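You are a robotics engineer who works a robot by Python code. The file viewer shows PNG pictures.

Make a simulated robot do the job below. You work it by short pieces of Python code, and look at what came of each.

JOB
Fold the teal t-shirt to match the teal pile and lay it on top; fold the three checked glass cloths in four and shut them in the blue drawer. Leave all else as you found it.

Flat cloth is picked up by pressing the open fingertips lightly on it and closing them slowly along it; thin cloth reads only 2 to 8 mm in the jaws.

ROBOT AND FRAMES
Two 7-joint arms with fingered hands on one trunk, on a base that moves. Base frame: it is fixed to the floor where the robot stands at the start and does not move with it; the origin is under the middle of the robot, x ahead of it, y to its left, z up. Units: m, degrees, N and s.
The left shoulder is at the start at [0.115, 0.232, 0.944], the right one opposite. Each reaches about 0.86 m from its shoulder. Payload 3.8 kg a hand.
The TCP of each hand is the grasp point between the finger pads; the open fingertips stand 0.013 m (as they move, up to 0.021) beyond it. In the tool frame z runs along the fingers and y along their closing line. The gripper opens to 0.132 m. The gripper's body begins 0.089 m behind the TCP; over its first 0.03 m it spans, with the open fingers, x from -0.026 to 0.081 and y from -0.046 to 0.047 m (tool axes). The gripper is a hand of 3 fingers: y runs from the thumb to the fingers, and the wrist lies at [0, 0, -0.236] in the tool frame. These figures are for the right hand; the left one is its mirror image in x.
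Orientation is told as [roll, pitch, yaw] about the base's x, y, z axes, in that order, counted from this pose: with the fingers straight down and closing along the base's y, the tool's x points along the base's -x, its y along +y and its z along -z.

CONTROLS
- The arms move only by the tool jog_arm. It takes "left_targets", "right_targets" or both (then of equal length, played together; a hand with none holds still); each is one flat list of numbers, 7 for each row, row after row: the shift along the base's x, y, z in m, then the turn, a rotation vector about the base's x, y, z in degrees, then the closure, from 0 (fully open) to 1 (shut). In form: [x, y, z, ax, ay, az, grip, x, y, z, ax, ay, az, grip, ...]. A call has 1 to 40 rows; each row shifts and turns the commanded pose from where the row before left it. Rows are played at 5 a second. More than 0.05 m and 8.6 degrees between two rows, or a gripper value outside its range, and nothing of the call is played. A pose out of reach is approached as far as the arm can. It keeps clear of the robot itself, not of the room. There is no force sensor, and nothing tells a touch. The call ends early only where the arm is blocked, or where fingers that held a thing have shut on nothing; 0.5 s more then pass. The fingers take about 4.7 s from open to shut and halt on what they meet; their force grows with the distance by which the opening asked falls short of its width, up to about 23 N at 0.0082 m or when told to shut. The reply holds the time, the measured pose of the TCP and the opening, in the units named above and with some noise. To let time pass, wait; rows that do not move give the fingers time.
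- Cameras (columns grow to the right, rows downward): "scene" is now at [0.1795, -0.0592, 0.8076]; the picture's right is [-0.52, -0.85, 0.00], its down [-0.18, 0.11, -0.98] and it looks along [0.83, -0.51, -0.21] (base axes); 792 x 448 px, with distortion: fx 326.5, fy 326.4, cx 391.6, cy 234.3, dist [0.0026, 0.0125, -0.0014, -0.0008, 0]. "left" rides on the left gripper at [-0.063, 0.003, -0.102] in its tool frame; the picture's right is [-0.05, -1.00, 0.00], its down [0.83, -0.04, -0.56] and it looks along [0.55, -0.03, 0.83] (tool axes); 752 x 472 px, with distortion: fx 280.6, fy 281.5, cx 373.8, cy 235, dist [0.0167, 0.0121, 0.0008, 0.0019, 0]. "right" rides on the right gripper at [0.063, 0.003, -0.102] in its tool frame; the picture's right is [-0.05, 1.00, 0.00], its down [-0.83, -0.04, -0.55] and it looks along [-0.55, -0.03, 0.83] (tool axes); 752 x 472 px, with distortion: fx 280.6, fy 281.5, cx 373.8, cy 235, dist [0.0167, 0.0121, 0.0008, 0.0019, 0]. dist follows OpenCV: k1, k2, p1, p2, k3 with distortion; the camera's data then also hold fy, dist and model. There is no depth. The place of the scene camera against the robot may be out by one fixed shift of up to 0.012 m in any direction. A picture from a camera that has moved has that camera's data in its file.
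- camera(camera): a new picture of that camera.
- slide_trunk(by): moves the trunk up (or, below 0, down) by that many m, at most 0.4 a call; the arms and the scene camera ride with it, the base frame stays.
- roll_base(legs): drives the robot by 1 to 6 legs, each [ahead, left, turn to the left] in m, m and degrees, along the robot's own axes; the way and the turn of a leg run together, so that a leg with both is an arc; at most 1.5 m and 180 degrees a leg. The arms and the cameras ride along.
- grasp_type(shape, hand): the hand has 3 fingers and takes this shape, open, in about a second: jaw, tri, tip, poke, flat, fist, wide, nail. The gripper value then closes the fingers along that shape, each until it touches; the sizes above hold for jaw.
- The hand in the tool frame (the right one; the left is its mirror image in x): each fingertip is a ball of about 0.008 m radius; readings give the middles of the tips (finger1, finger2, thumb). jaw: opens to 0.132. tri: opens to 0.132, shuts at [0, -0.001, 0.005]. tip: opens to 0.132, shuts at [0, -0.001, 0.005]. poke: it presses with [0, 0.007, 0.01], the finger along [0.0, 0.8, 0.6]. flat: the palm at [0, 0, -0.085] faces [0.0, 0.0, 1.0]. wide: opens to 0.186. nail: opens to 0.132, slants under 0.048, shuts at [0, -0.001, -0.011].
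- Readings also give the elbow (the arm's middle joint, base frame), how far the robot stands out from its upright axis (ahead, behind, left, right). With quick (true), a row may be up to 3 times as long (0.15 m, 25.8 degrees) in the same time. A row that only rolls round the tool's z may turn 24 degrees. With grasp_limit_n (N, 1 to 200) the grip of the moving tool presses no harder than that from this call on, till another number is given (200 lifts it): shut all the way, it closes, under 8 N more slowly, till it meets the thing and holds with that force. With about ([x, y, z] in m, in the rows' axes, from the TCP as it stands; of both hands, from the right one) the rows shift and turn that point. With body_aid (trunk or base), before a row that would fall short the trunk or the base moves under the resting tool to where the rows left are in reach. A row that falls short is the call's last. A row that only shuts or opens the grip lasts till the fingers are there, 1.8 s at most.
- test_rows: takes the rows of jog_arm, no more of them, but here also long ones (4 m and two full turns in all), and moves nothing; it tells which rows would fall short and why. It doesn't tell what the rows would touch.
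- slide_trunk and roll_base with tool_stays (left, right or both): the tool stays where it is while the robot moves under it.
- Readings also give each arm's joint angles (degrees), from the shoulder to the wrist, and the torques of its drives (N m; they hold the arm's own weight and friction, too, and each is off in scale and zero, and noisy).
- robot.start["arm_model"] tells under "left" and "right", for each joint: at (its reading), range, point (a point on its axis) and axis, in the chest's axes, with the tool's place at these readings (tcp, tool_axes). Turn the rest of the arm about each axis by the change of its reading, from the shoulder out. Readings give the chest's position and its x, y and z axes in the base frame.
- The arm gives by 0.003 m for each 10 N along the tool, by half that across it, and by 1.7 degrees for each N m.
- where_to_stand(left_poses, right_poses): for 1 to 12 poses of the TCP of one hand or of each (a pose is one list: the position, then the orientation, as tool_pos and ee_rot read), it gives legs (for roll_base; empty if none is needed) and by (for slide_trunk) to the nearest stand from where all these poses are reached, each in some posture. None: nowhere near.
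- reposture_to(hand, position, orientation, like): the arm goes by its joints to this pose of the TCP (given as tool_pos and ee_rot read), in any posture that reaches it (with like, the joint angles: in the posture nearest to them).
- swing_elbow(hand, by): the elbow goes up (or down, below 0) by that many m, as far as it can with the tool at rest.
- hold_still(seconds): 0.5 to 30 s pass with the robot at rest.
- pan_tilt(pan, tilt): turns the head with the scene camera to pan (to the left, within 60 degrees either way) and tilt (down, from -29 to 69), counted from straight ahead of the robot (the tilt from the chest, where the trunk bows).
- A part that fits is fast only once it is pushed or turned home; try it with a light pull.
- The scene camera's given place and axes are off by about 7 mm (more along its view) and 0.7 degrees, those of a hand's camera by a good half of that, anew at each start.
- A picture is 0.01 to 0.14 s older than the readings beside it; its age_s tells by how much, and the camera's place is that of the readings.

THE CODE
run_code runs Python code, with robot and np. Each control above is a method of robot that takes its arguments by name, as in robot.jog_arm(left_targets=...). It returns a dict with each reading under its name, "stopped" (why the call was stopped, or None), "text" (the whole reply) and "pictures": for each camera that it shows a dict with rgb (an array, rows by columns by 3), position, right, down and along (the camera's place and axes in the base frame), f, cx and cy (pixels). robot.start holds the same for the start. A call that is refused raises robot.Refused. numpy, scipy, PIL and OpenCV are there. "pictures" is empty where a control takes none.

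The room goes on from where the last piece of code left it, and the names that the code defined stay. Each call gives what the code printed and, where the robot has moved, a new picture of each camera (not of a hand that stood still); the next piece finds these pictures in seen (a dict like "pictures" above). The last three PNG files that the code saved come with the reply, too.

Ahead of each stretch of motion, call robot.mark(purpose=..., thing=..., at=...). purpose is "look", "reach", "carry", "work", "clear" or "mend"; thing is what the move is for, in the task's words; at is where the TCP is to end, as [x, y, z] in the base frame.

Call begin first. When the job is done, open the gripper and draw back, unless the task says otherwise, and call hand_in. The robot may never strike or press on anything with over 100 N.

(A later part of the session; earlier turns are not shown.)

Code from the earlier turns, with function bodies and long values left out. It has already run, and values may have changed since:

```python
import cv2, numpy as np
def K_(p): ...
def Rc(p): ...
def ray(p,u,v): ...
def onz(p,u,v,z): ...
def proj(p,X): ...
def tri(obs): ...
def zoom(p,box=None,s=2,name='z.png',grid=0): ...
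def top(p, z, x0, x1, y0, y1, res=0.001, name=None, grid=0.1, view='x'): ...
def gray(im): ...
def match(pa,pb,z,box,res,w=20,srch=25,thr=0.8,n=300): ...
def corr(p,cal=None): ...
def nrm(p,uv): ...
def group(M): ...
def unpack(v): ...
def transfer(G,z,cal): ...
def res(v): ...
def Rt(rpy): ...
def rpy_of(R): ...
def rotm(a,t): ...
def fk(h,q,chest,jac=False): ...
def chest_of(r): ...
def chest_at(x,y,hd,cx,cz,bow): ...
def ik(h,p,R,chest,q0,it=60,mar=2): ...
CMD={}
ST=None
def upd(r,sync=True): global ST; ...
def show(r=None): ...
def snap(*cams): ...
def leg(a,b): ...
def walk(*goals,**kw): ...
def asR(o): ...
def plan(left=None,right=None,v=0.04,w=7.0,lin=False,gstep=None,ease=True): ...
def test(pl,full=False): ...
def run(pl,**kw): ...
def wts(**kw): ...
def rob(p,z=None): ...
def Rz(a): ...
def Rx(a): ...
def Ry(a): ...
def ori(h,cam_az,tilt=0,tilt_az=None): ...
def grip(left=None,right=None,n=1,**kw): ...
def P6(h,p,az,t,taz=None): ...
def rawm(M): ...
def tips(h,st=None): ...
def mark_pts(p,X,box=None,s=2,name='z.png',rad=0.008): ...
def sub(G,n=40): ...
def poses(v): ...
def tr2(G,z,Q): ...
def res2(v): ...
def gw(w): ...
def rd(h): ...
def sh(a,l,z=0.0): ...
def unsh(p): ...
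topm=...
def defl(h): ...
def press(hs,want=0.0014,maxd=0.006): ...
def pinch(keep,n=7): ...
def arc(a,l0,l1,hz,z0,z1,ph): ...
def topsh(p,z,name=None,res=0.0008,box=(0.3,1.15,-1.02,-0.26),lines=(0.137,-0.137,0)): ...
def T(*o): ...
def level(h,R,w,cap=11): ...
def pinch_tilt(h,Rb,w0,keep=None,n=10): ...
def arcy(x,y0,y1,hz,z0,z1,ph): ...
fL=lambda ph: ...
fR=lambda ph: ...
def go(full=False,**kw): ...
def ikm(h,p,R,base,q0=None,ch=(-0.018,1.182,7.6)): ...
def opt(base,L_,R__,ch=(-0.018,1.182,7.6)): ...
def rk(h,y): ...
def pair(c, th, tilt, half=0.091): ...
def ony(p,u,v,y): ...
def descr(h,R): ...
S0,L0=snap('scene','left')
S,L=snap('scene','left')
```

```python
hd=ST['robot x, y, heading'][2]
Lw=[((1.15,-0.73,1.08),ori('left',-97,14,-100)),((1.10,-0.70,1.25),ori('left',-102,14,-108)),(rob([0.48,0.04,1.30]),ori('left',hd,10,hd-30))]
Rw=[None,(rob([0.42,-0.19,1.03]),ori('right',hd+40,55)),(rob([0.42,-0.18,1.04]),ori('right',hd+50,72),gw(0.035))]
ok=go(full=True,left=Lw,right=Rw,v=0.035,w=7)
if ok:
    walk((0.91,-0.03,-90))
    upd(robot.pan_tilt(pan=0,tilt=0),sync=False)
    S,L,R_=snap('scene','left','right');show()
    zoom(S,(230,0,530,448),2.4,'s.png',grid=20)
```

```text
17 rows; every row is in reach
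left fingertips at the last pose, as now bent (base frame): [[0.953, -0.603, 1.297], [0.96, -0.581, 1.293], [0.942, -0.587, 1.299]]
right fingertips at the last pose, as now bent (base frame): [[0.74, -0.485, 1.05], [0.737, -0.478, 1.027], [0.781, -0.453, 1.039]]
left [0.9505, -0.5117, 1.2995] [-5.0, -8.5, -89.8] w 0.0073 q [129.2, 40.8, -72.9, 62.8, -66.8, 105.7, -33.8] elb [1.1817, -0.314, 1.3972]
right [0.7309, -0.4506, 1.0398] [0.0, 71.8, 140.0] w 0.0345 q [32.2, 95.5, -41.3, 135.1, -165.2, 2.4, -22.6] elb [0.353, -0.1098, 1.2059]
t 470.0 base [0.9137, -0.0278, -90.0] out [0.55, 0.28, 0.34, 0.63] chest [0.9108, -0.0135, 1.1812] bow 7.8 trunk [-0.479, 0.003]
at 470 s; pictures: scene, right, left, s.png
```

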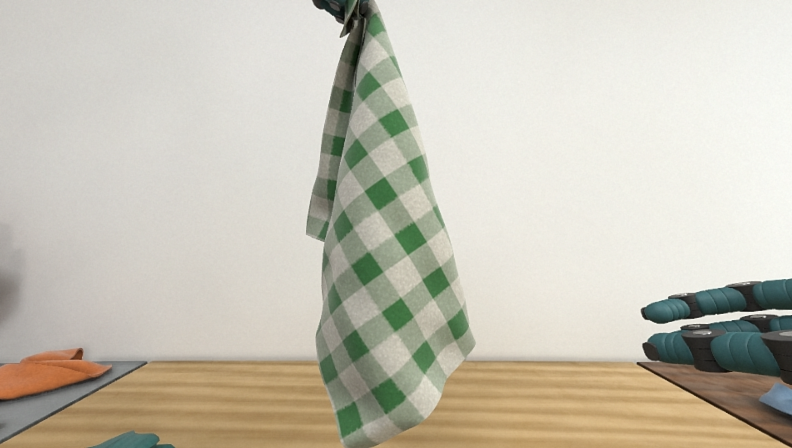

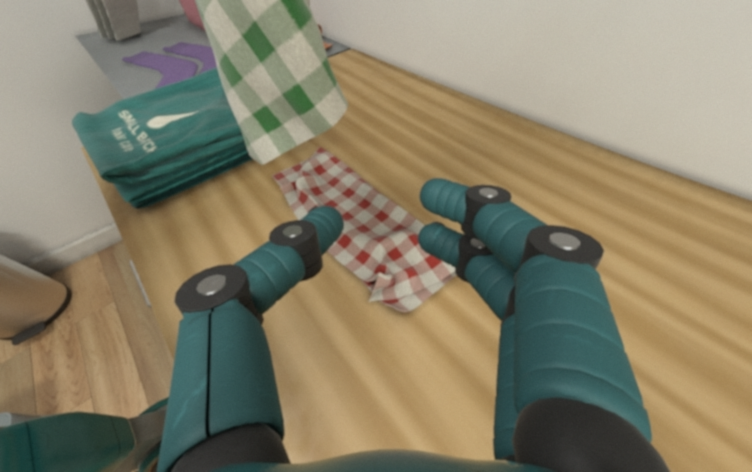

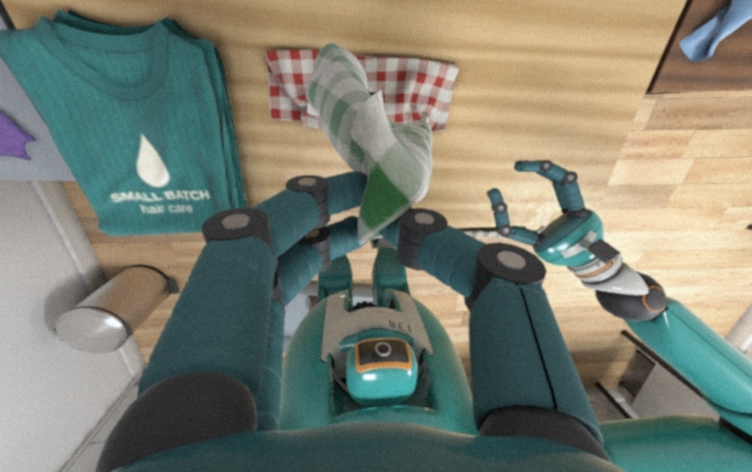

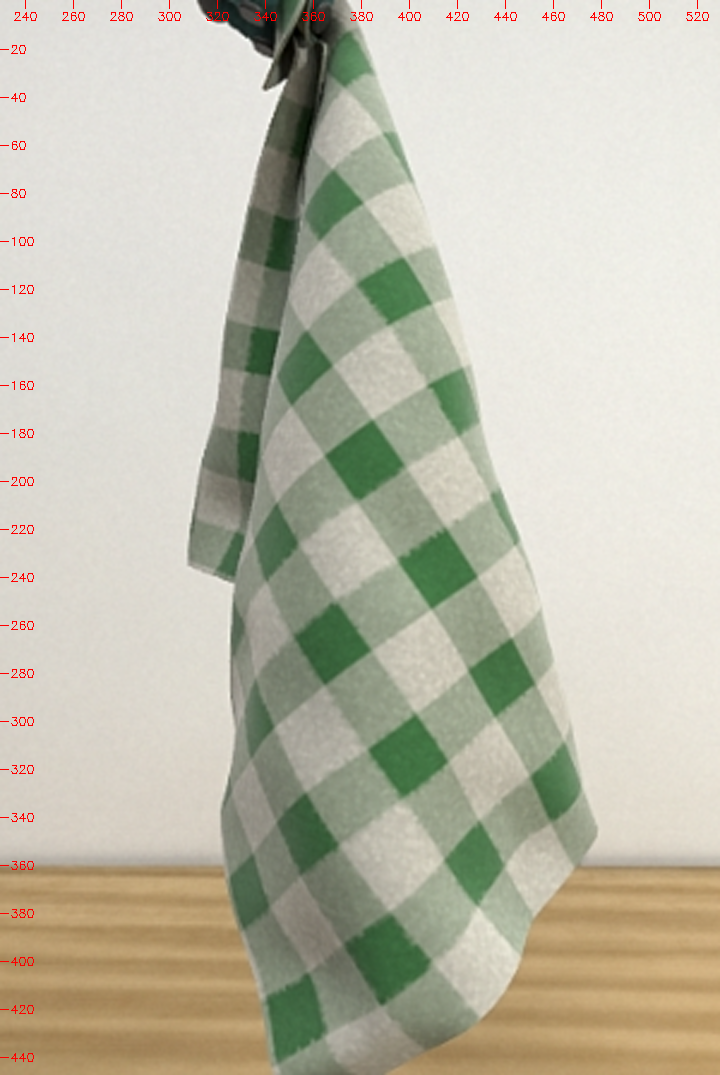

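```python
robot.mark(purpose='work',thing='green checked glass cloth: turn a side corner to the right hand',at=[0.95,-0.56,1.26])
Lw=[((0.95,-0.54,1.275),ori('left',-30,8,-120)),((0.95,-0.56,1.255),ori('left',35,8,-120))]
Rw=[((0.77,-0.46,1.05),ori('right',-48,72)),((0.81,-0.45,1.065),ori('right',-48,78))]
ok=go(full=True,left=Lw,right=Rw,v=0.035,w=7)
if ok:
    robot.hold_still(seconds=1.0)
    S,L,R_=snap('scene','left','right');show()
    zoom(S,(230,0,530,448),2.4,'s.png',grid=20)
```

```text
19 rows; every row is in reach
left fingertips at the last pose, as now bent (base frame): [[0.953, -0.546, 1.249], [0.933, -0.559, 1.252], [0.952, -0.564, 1.254]]
right fingertips at the last pose, as now bent (base frame): [[0.795, -0.472, 1.076], [0.792, -0.468, 1.052], [0.831, -0.435, 1.064]]
left [0.9496, -0.5597, 1.2555] [-3.6, 7.3, 34.7] w 0.004 q [130.1, 35.9, -87.9, 52.9, -60.5, 98.5, 81.4] elb [1.1549, -0.32, 1.3908]
right [0.8087, -0.4505, 1.0643] [1.3, 78.1, 133.3] w 0.0345 q [15.5, 19.5, -0.3, 143.7, -134.6, 68.0, -95.6] elb [0.5659, -0.1121, 0.881]
t 475.7 base [0.9137, -0.0278, -90.0] out [0.58, 0.28, 0.32, 0.41] chest [0.9109, -0.0132, 1.1815] bow 7.7 trunk [-0.479, 0.003]
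at 477 s; pictures: scene, right, left, s.png
```

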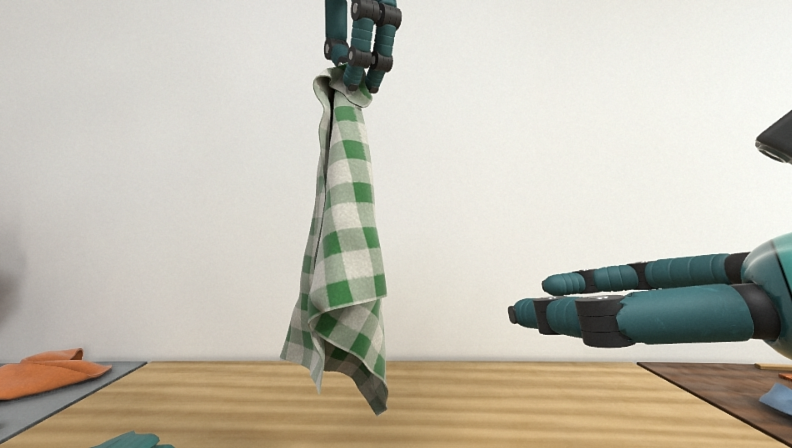

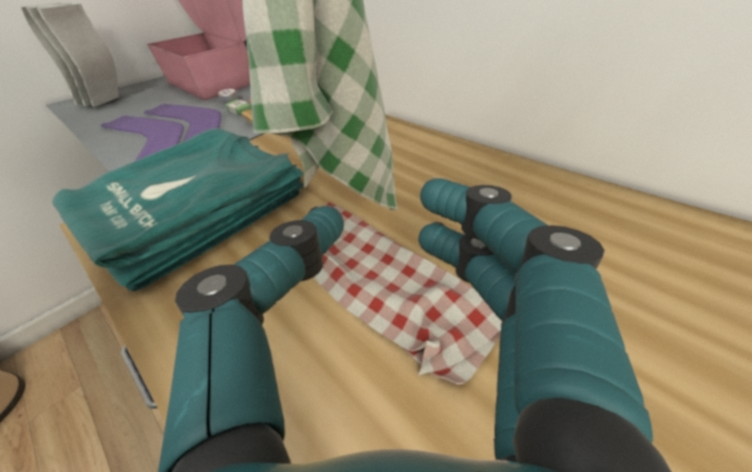

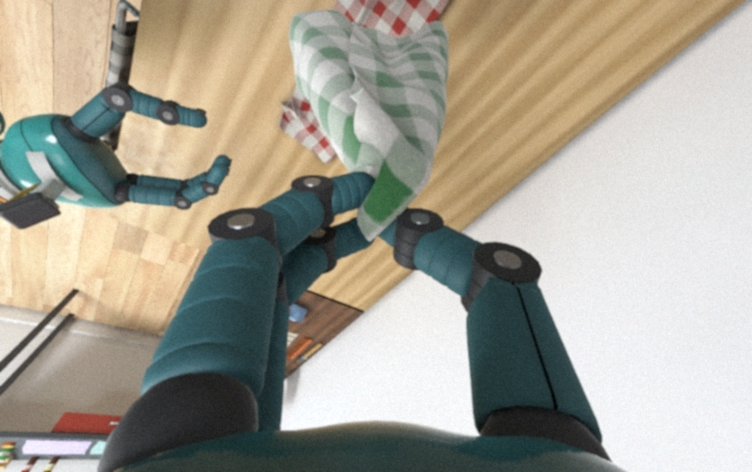

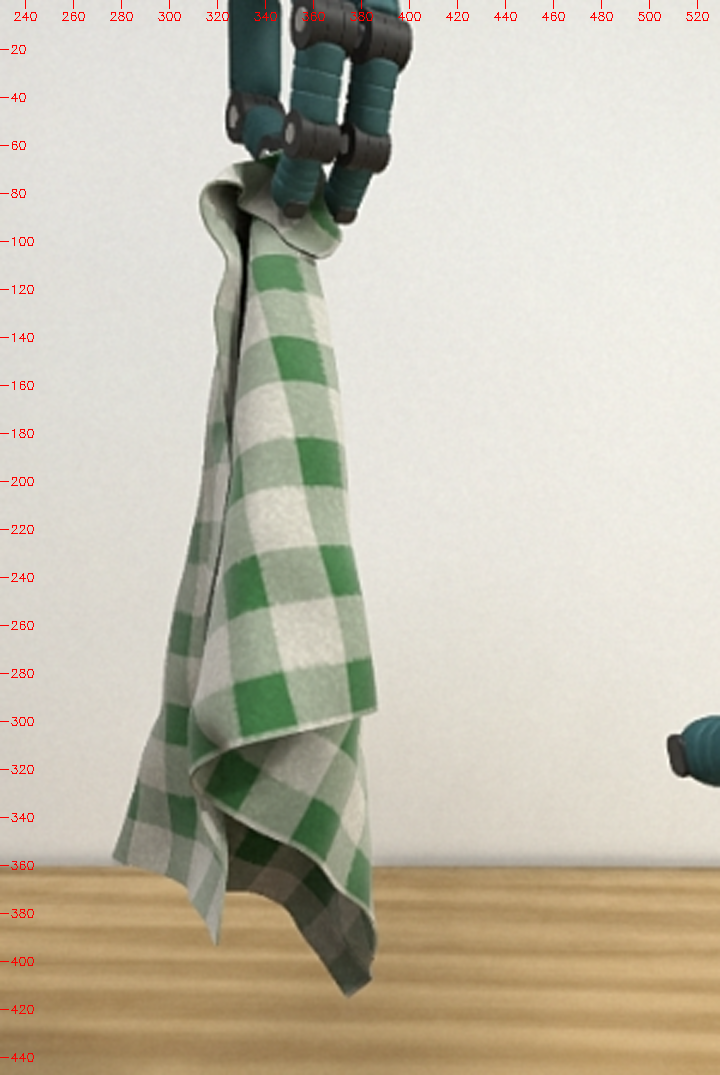

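```python
S,R_=snap('scene','right')
zoom(S,(260,230,430,430),5,'s.png',grid=20);zoom(R_,(230,0,420,220),5,'r.png',grid=20);zoom(L,(270,0,470,200),5,'l.png',grid=20)
```

```text
at 477 s; pictures: s.png, r.png, l.png
```

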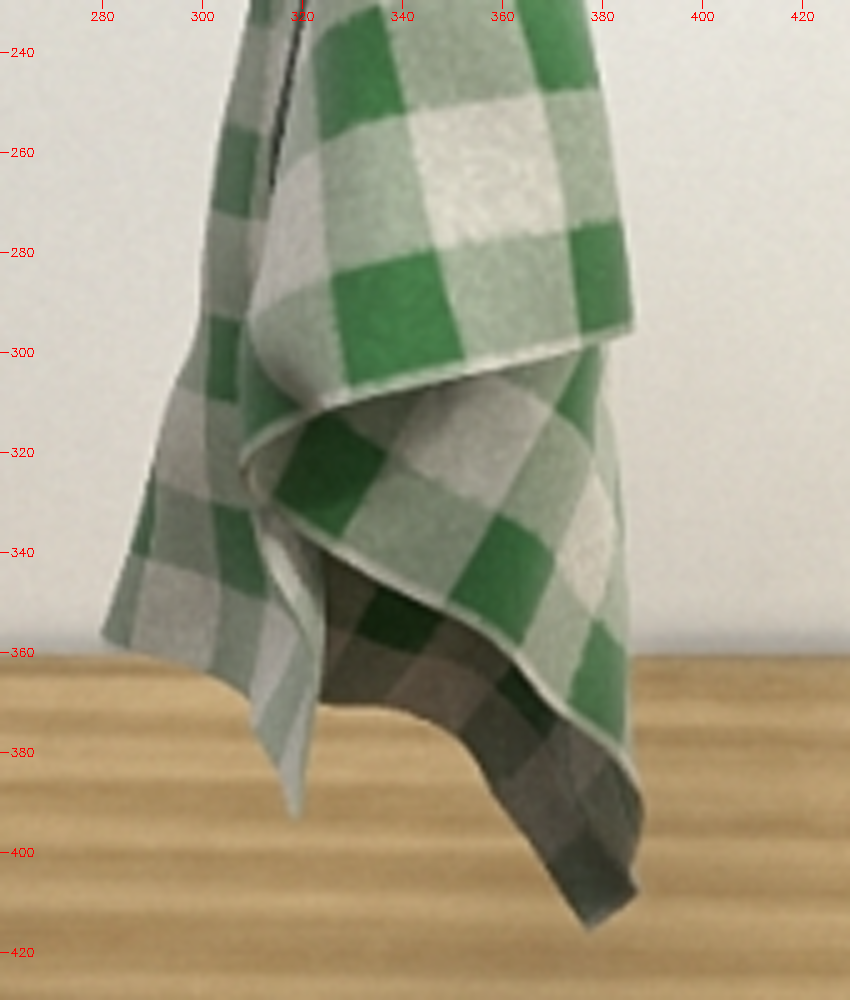

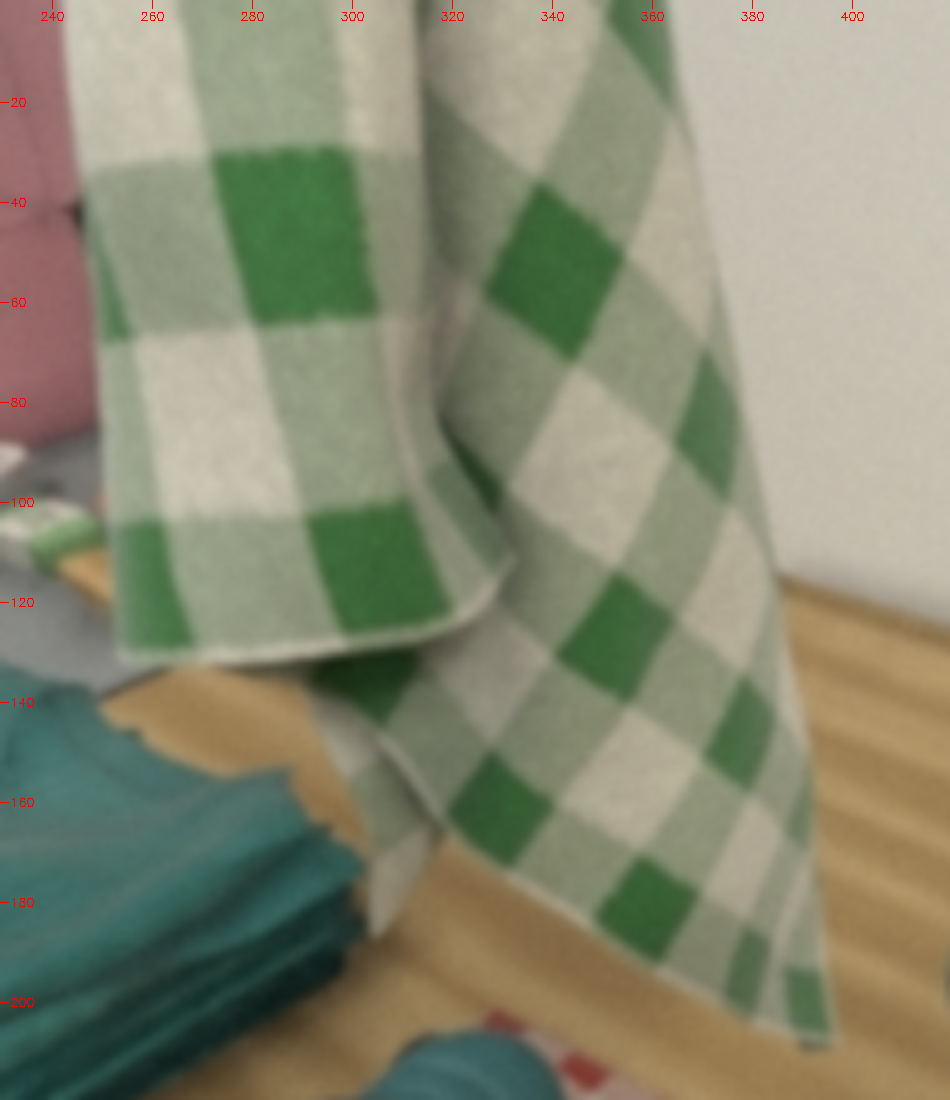

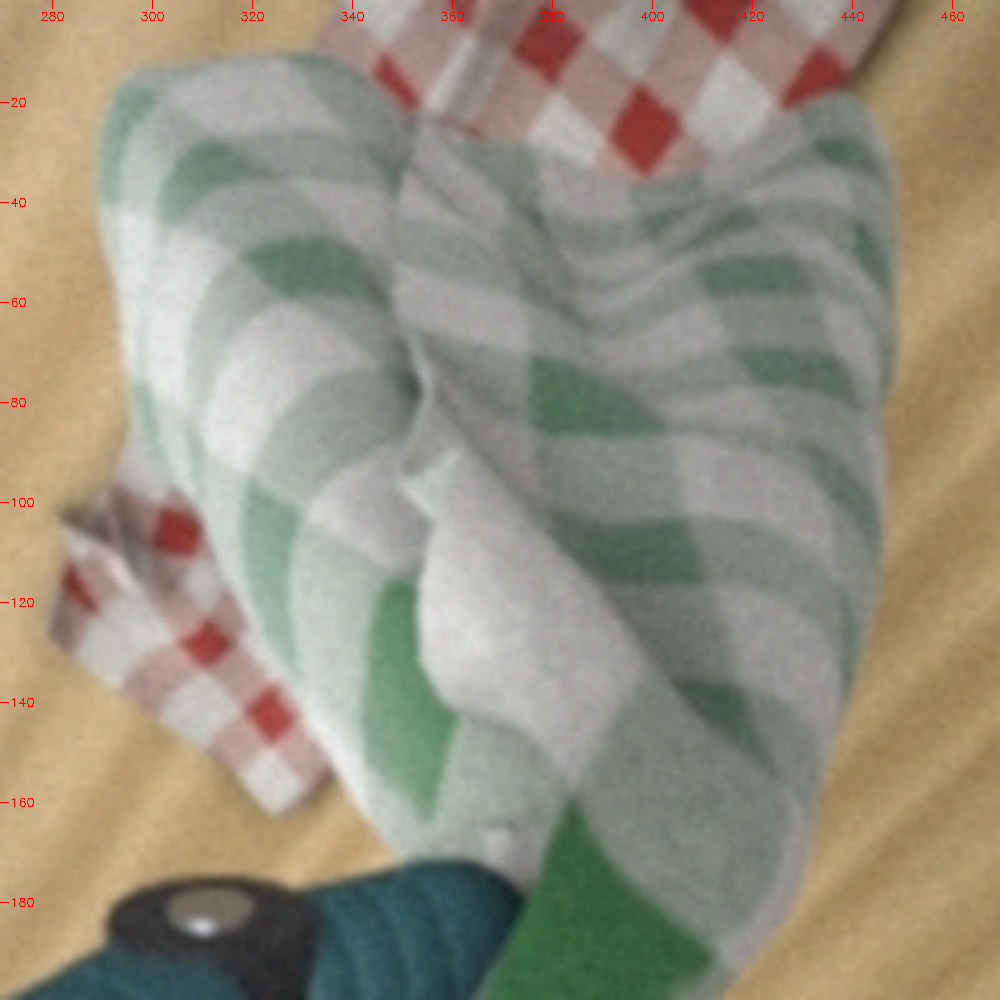

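```python
print('D');D=T((S,319,393),(R_,304,187));T((S,324,362),(R_,303,168));T((S,310,370),(R_,318,166))
print('B');T((S,377,297),(R_,299,127));T((S,352,302),(R_,268,130));T((S,386,295),(R_,320,123));print('C');T((S,378,416),(R_,392,209));T((S,387,390),(R_,380,203))
for z in(1.055,1.06,1.065): print(onz(R_,333,111,z))
```

```text
D
[ 0.9673 -0.509   0.9793] sh [ 0.601  -0.0451] [[-0.4, -1.0], [0.2, 0.8]]
[ 0.9635 -0.5114  1.0033] sh [ 0.5972 -0.0476] [[-0.1, -0.2], [0.1, 0.2]]
[ 0.9826 -0.5424  0.9829] sh [ 0.6161 -0.0786] [[0.0, 0.1], [0.0, -0.1]]
B
[ 0.9194 -0.4904  1.0635] sh [ 0.5533 -0.0263] [[-0.7, -2.0], [0.7, 2.4]]
[ 0.9366 -0.4754  1.0626] sh [ 0.5706 -0.0114] [[-0.6, -1.7], [0.7, 1.9]]
[ 0.9129 -0.5046  1.0625] sh [ 0.5466 -0.0404] [[-0.9, -2.3], [0.8, 2.8]]
C
[ 0.9224 -0.6013  0.9083] sh [ 0.5557 -0.1372] [[-0.9, -1.7], [0.2, 1.5]]
[ 0.9107 -0.5642  0.9527] sh [ 0.5442 -0.1001] [[0.6, 1.1], [-0.2, -1.0]]
[ 0.939  -0.5398  1.055 ]
[ 0.9293 -0.5319  1.06  ]
[ 0.9197 -0.5239  1.065 ]
at 477 s; pictures: none, as the robot has not moved
```

```python
robot.mark(purpose='reach',thing='green checked glass cloth, second corner',at=[0.955,-0.515,0.995])
Lw=[((0.95,-0.56,1.255),ori('left',55,8,-120))]
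Rw=[((0.908,-0.461,0.997),ori('right',-48,84),gw(0.028))]
ok=go(full=True,left=Lw,right=Rw,v=0.025,w=5)
if ok:
    robot.hold_still(seconds=1.0)
    S,R1=snap('scene','right');show()
    zoom(S,(260,230,460,430),5,'s.png',grid=20);zoom(R1,(260,40,500,300),4,'r.png',grid=20)
```

```text
6 rows; every row is in reach
left fingertips at the last pose, as now bent (base frame): [[0.949, -0.546, 1.249], [0.936, -0.566, 1.253], [0.953, -0.562, 1.254]]
right fingertips at the last pose, as now bent (base frame): [[0.893, -0.482, 1.008], [0.89, -0.481, 0.984], [0.929, -0.446, 0.996]]
left [0.9496, -0.5591, 1.2549] [-0.6, 7.9, 54.8] w 0.004 q [130.9, 36.0, -90.0, 53.0, -58.6, 97.7, 100.9] elb [1.1538, -0.318, 1.3939]
right [0.9075, -0.4601, 0.9968] [0.5, 83.8, 132.4] w 0.0285 q [7.5, 6.4, -19.5, 132.1, -151.4, 47.7, -106.4] elb [0.6429, -0.0599, 0.8572]
t 479.1 base [0.9137, -0.0278, -90.0] out [0.56, 0.28, 0.32, 0.33] chest [0.9108, -0.0131, 1.1816] bow 7.6 trunk [-0.479, 0.003]
at 481 s; pictures: scene, right, left, s.png, r.png
```

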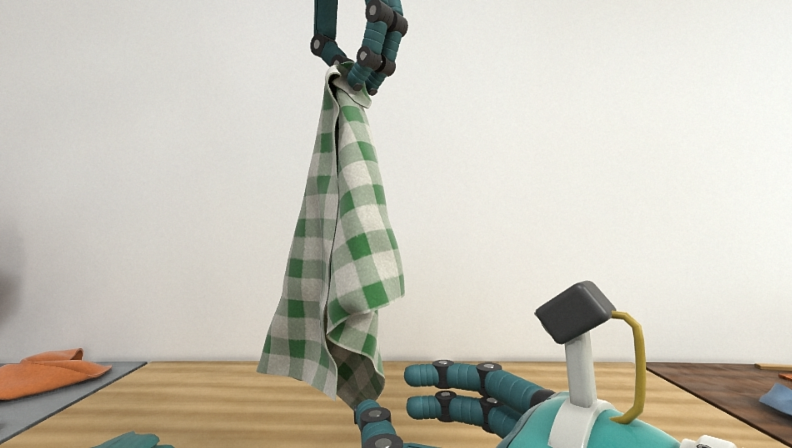

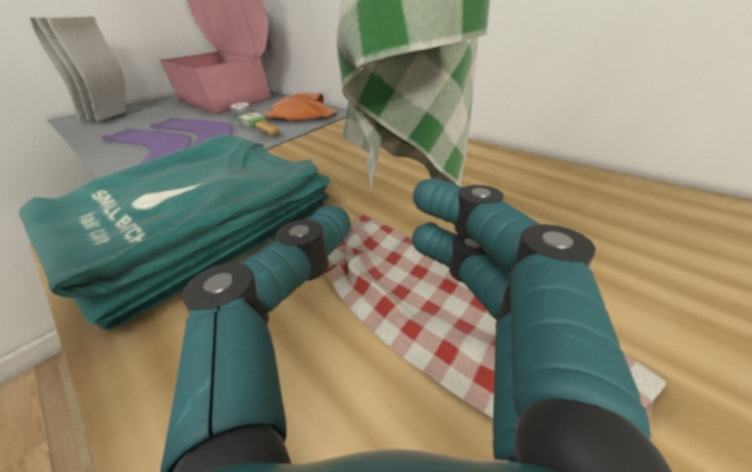

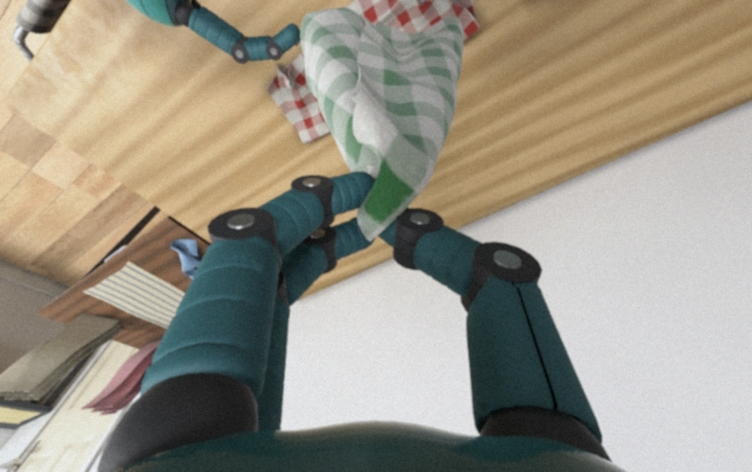

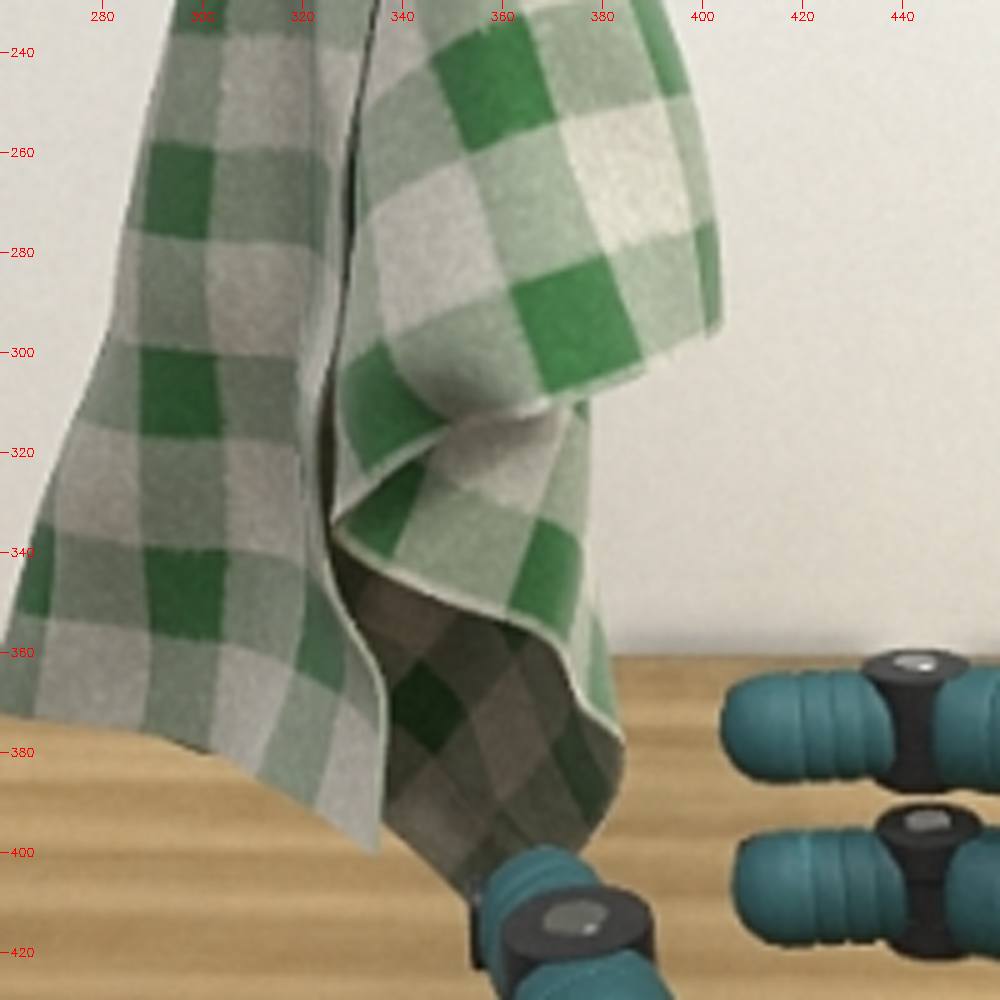

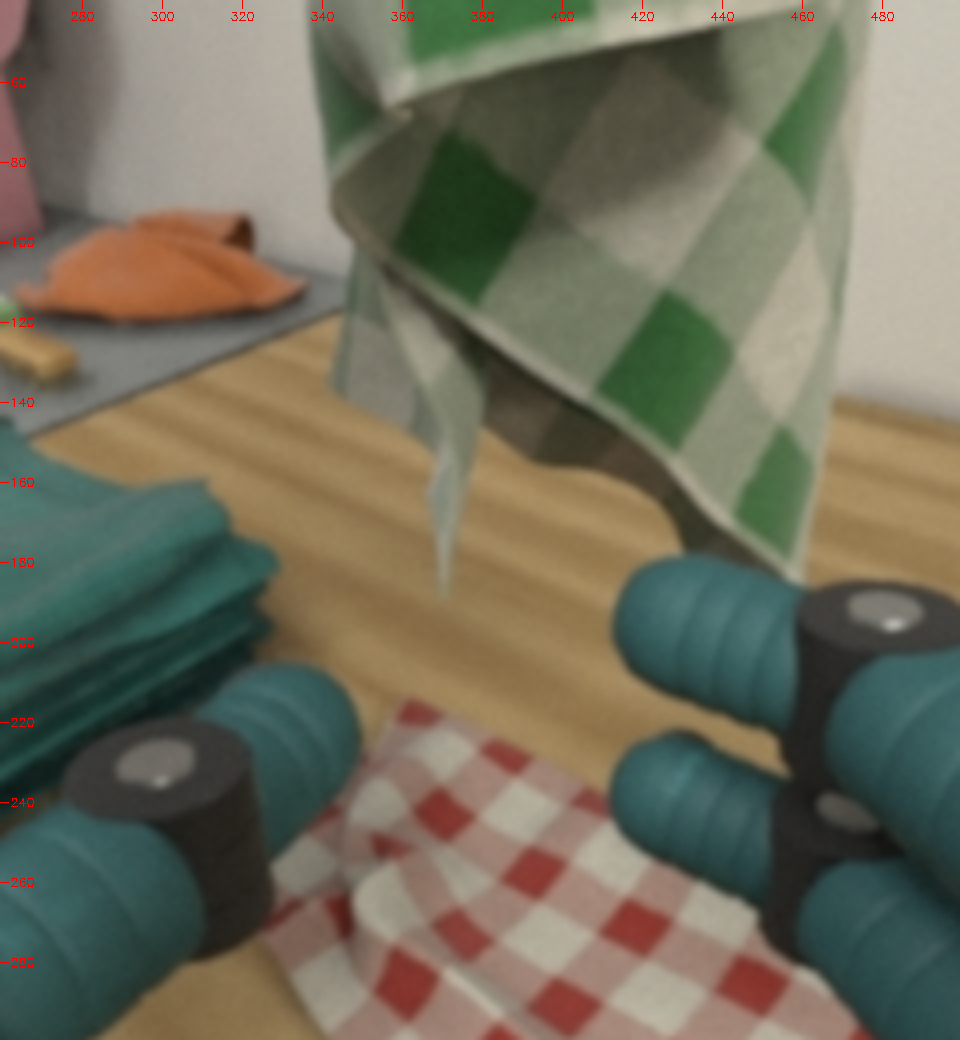

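```python
D=T((S,335,400),(R1,370.5,190));Rr=CMD['right'][1]
tgt=D-Rr@[-0.017,0.0,-0.016];print(tgt)
ok=go(right=[(tgt,)],v=0.016)
S,R2=snap('scene','right');rd('right')
zoom(R2,(260,100,500,360),4,'r.png',grid=20);zoom(S,(240,250,440,448),5,'s.png',grid=20)
```

```text
[ 0.9527 -0.5014  0.9778] sh [ 0.5865 -0.0375] [[-0.3, -1.1], [0.0, 1.3]]
[ 0.9645 -0.5146  0.993 ]
right cmd [ 0.9645 -0.5146  0.993 ] meas [0.9639, -0.5137, 0.9928] [-0.6, 83.8, 131.3] w 0.0289 tq [10.03, -2.8, 0.55, 7.29, -0.03, -1.23, 0.1] tips [[0.0123, 0.0218, 0.0047], [-0.0121, 0.0214, 0.0049], [0.0002, -0.0227, 0.0042]]
at 485 s; pictures: scene, right, r.png, s.png
```

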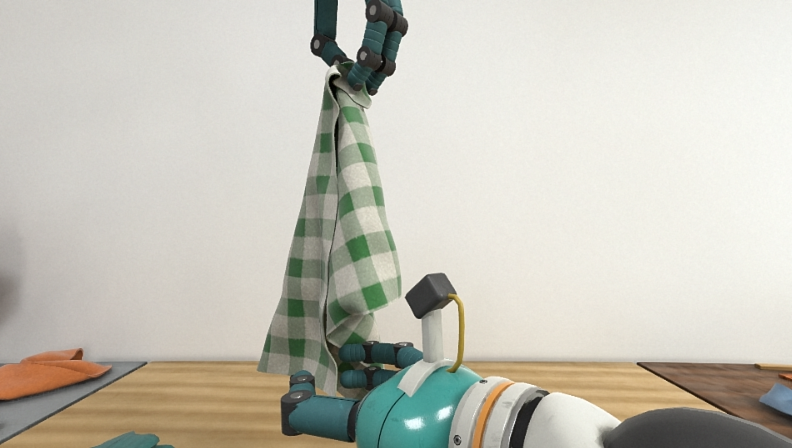

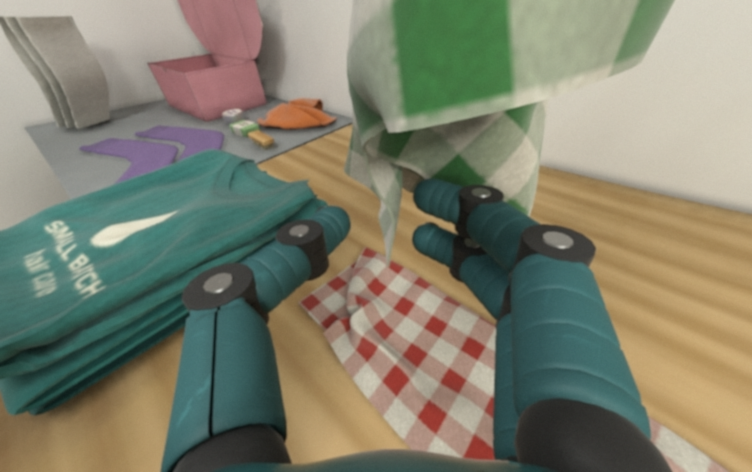

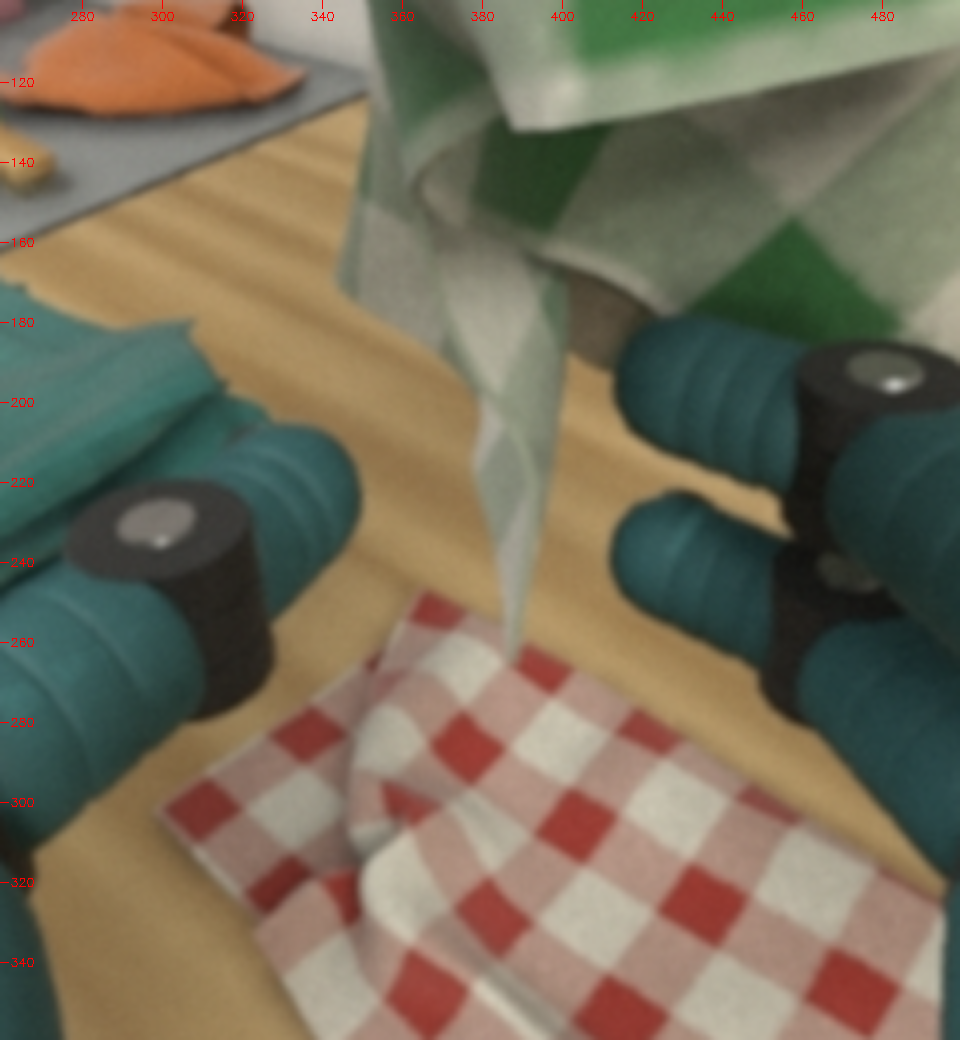

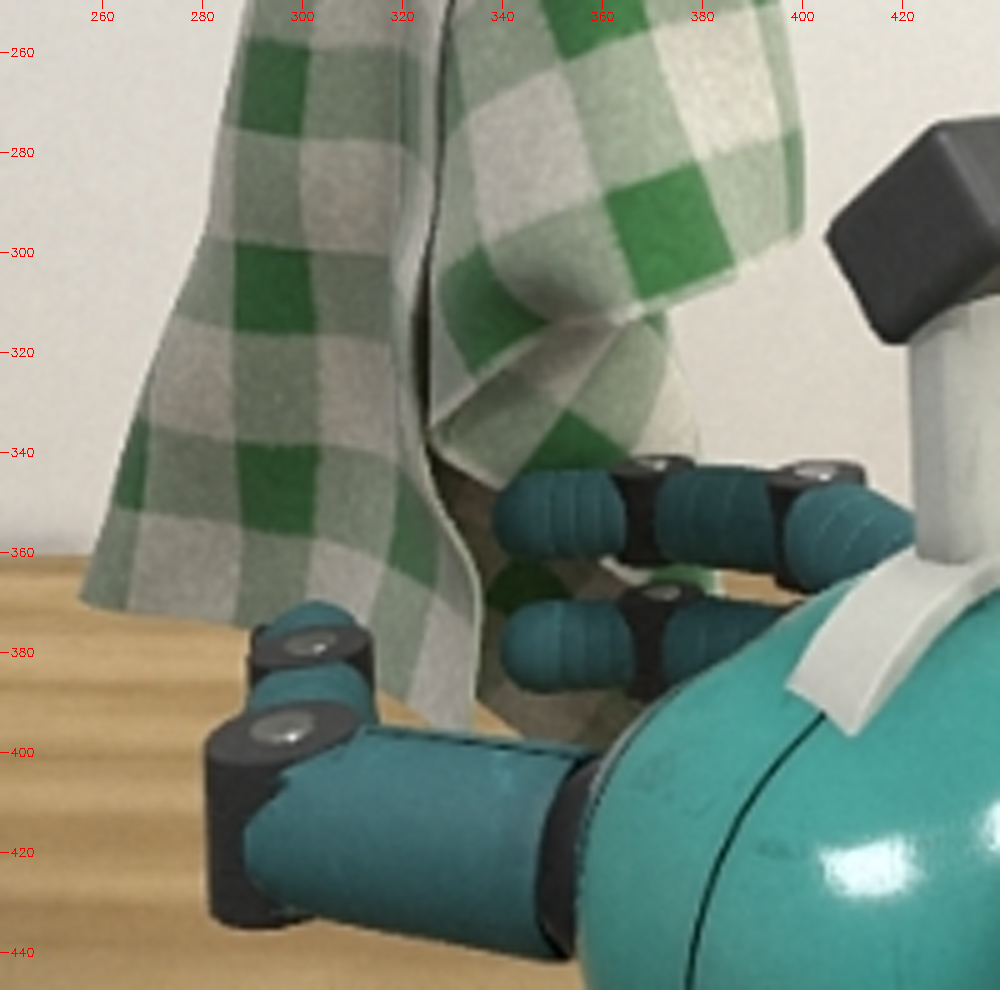

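```python
D2=T((R1,370.5,190),(R2,388,266));Rr=CMD['right'][1];loc=Rr.T@(D2-np.array(ST['right_tool_pos']));print(loc)
dz=float(np.clip(loc[2]+0.021,0,0.012))
if dz>0.002: go(right=[(CMD['right'][0]+Rr@[0,0.002,dz],)],v=0.01)
grip(right=1.0,n=4);grip(right=1.0)
S,R3=snap('scene','right');rd('right')
zoom(R3,(260,100,500,360),4,'r.png',grid=20);zoom(S,(240,250,440,448),5,'s.png',grid=20)
```

```text
[ 0.9593 -0.5099  0.9725] sh [ 0.593 -0.046] [[1.5, -0.4], [-2.2, 0.5]]
[-0.0208  0.0009 -0.0038]
right cmd [ 0.971  -0.5248  0.9917] meas [0.9701, -0.5239, 0.9917] [-0.4, 83.8, 131.5] w 0.0059 tq [10.32, -2.57, 0.5, 7.15, 0.02, -1.17, 0.13] tips [[0.0119, 0.0063, 0.0025], [-0.0122, 0.0052, 0.002], [-0.0002, -0.0042, 0.0004]]
at 489 s; pictures: scene, right, r.png, s.png
```

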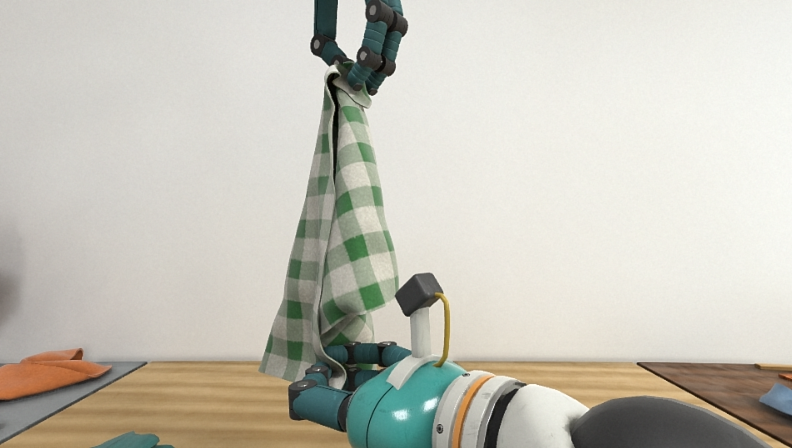

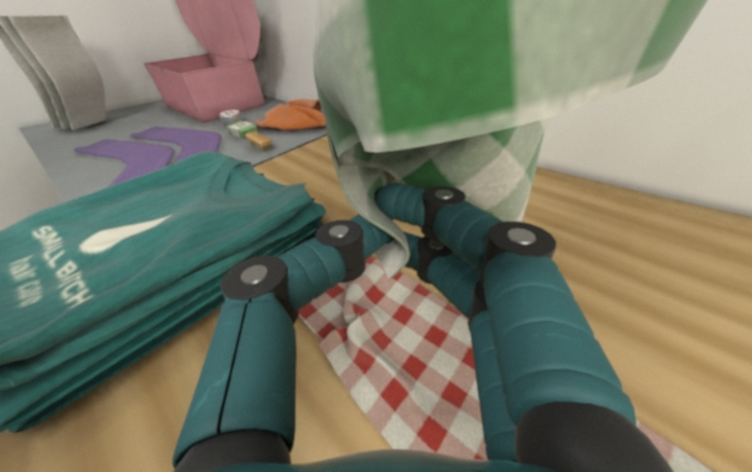

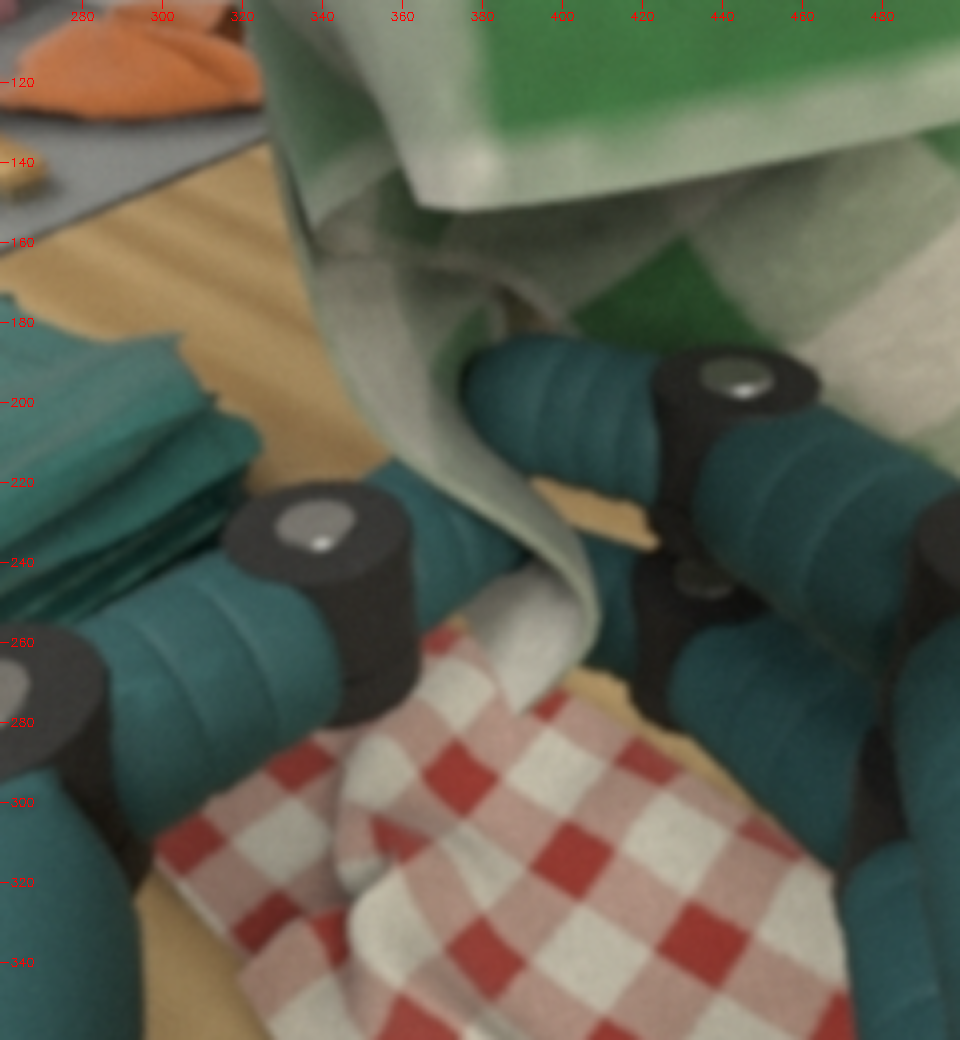

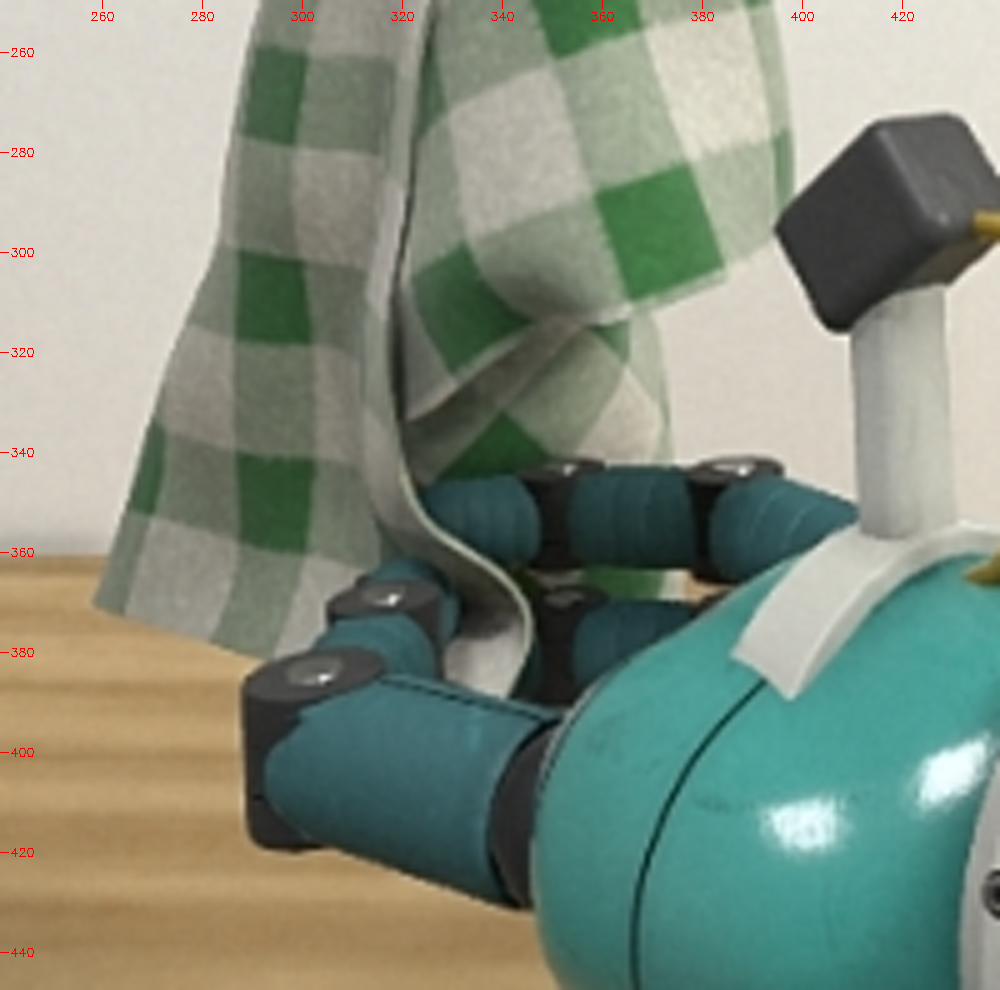

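```python
robot.mark(purpose='work',thing='green checked glass cloth: spread between the hands',at=[0.78,-0.49,1.16])
Lw=[((0.985,-0.545,1.235),ori('left',5,8,-110)),((1.015,-0.52,1.20),ori('left',-45,6,-95)),((1.035,-0.49,1.16),ori('left',-90,3,-90))]
Rw=[((0.87,-0.51,1.035),ori('right',-36,66,-50)),((0.80,-0.50,1.10),ori('right',-18,44,-55)),((0.78,-0.49,1.16),ori('right',0,22,-55))]
pl=plan(left=Lw,right=Rw,v=0.025,w=8);r=test(pl,True)
print(np.round(np.linalg.norm(pl['left'][1]-pl['right'][1],axis=1),3))
```

```text
20 rows; every row is in reach
left fingertips at the last pose, as now bent (base frame): [[1.042, -0.502, 1.157], [1.041, -0.478, 1.156], [1.029, -0.49, 1.159]]
right fingertips at the last pose, as now bent (base frame): [[0.791, -0.496, 1.162], [0.767, -0.496, 1.157], [0.779, -0.486, 1.159]]
[0.266 0.262 0.255 0.248 0.243 0.239 0.236 0.233 0.232 0.232 0.232 0.233 0.235 0.237 0.239 0.241 0.243 0.247 0.25  0.254 0.255]
at 489 s; pictures: scene
```

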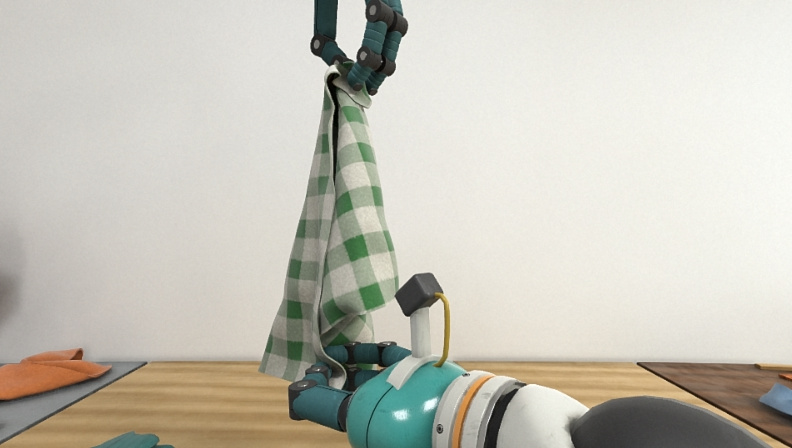

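```python
run(pl)
upd(robot.pan_tilt(pan=0,tilt=12),sync=False)
S,L,R_=snap('scene','left','right');rd('left');rd('right');show()
zoom(S,(150,0,650,448),2.2,'s.png',grid=20)
```

```text
left cmd [ 1.035 -0.49   1.16 ] meas [1.0339, -0.4891, 1.1605] [-0.2, -2.9, -89.7] w 0.004 tq [10.62, 3.16, 7.18, -2.27, -0.04, 0.06, 0.03] tips [[-0.0118, 0.0083, 0.004], [0.0117, 0.0068, 0.0038], [0.0004, -0.0055, 0.0015]]
right cmd [ 0.78 -0.49  1.16] meas [0.7787, -0.4897, 1.1597] [18.5, 12.4, -178.0] w 0.0003 tq [16.87, 4.69, 4.99, -0.4, -0.32, -0.29, 0.09] tips [[0.0114, 0.0049, 0.0044], [-0.012, 0.0026, 0.0032], [0.0, -0.0021, 0.0011]]
left [1.0339, -0.4891, 1.1605] [-0.2, -2.9, -89.7] w 0.004 q [115.2, 56.2, -76.4, 91.3, -68.3, 97.5, -27.8] elb [1.281, -0.3169, 1.3381]
right [0.7787, -0.4897, 1.1597] [18.5, 12.4, -178.0] w 0.0003 q [86.0, 56.2, -35.6, 108.7, -90.6, 103.3, -110.7] elb [0.4931, -0.323, 1.2191]
t 498.6 base [0.9137, -0.0278, -90.0] out [0.54, 0.28, 0.44, 0.49] chest [0.9108, -0.0134, 1.1813] bow 7.8 trunk [-0.479, 0.003]
at 499 s; pictures: scene, right, left, s.png
```

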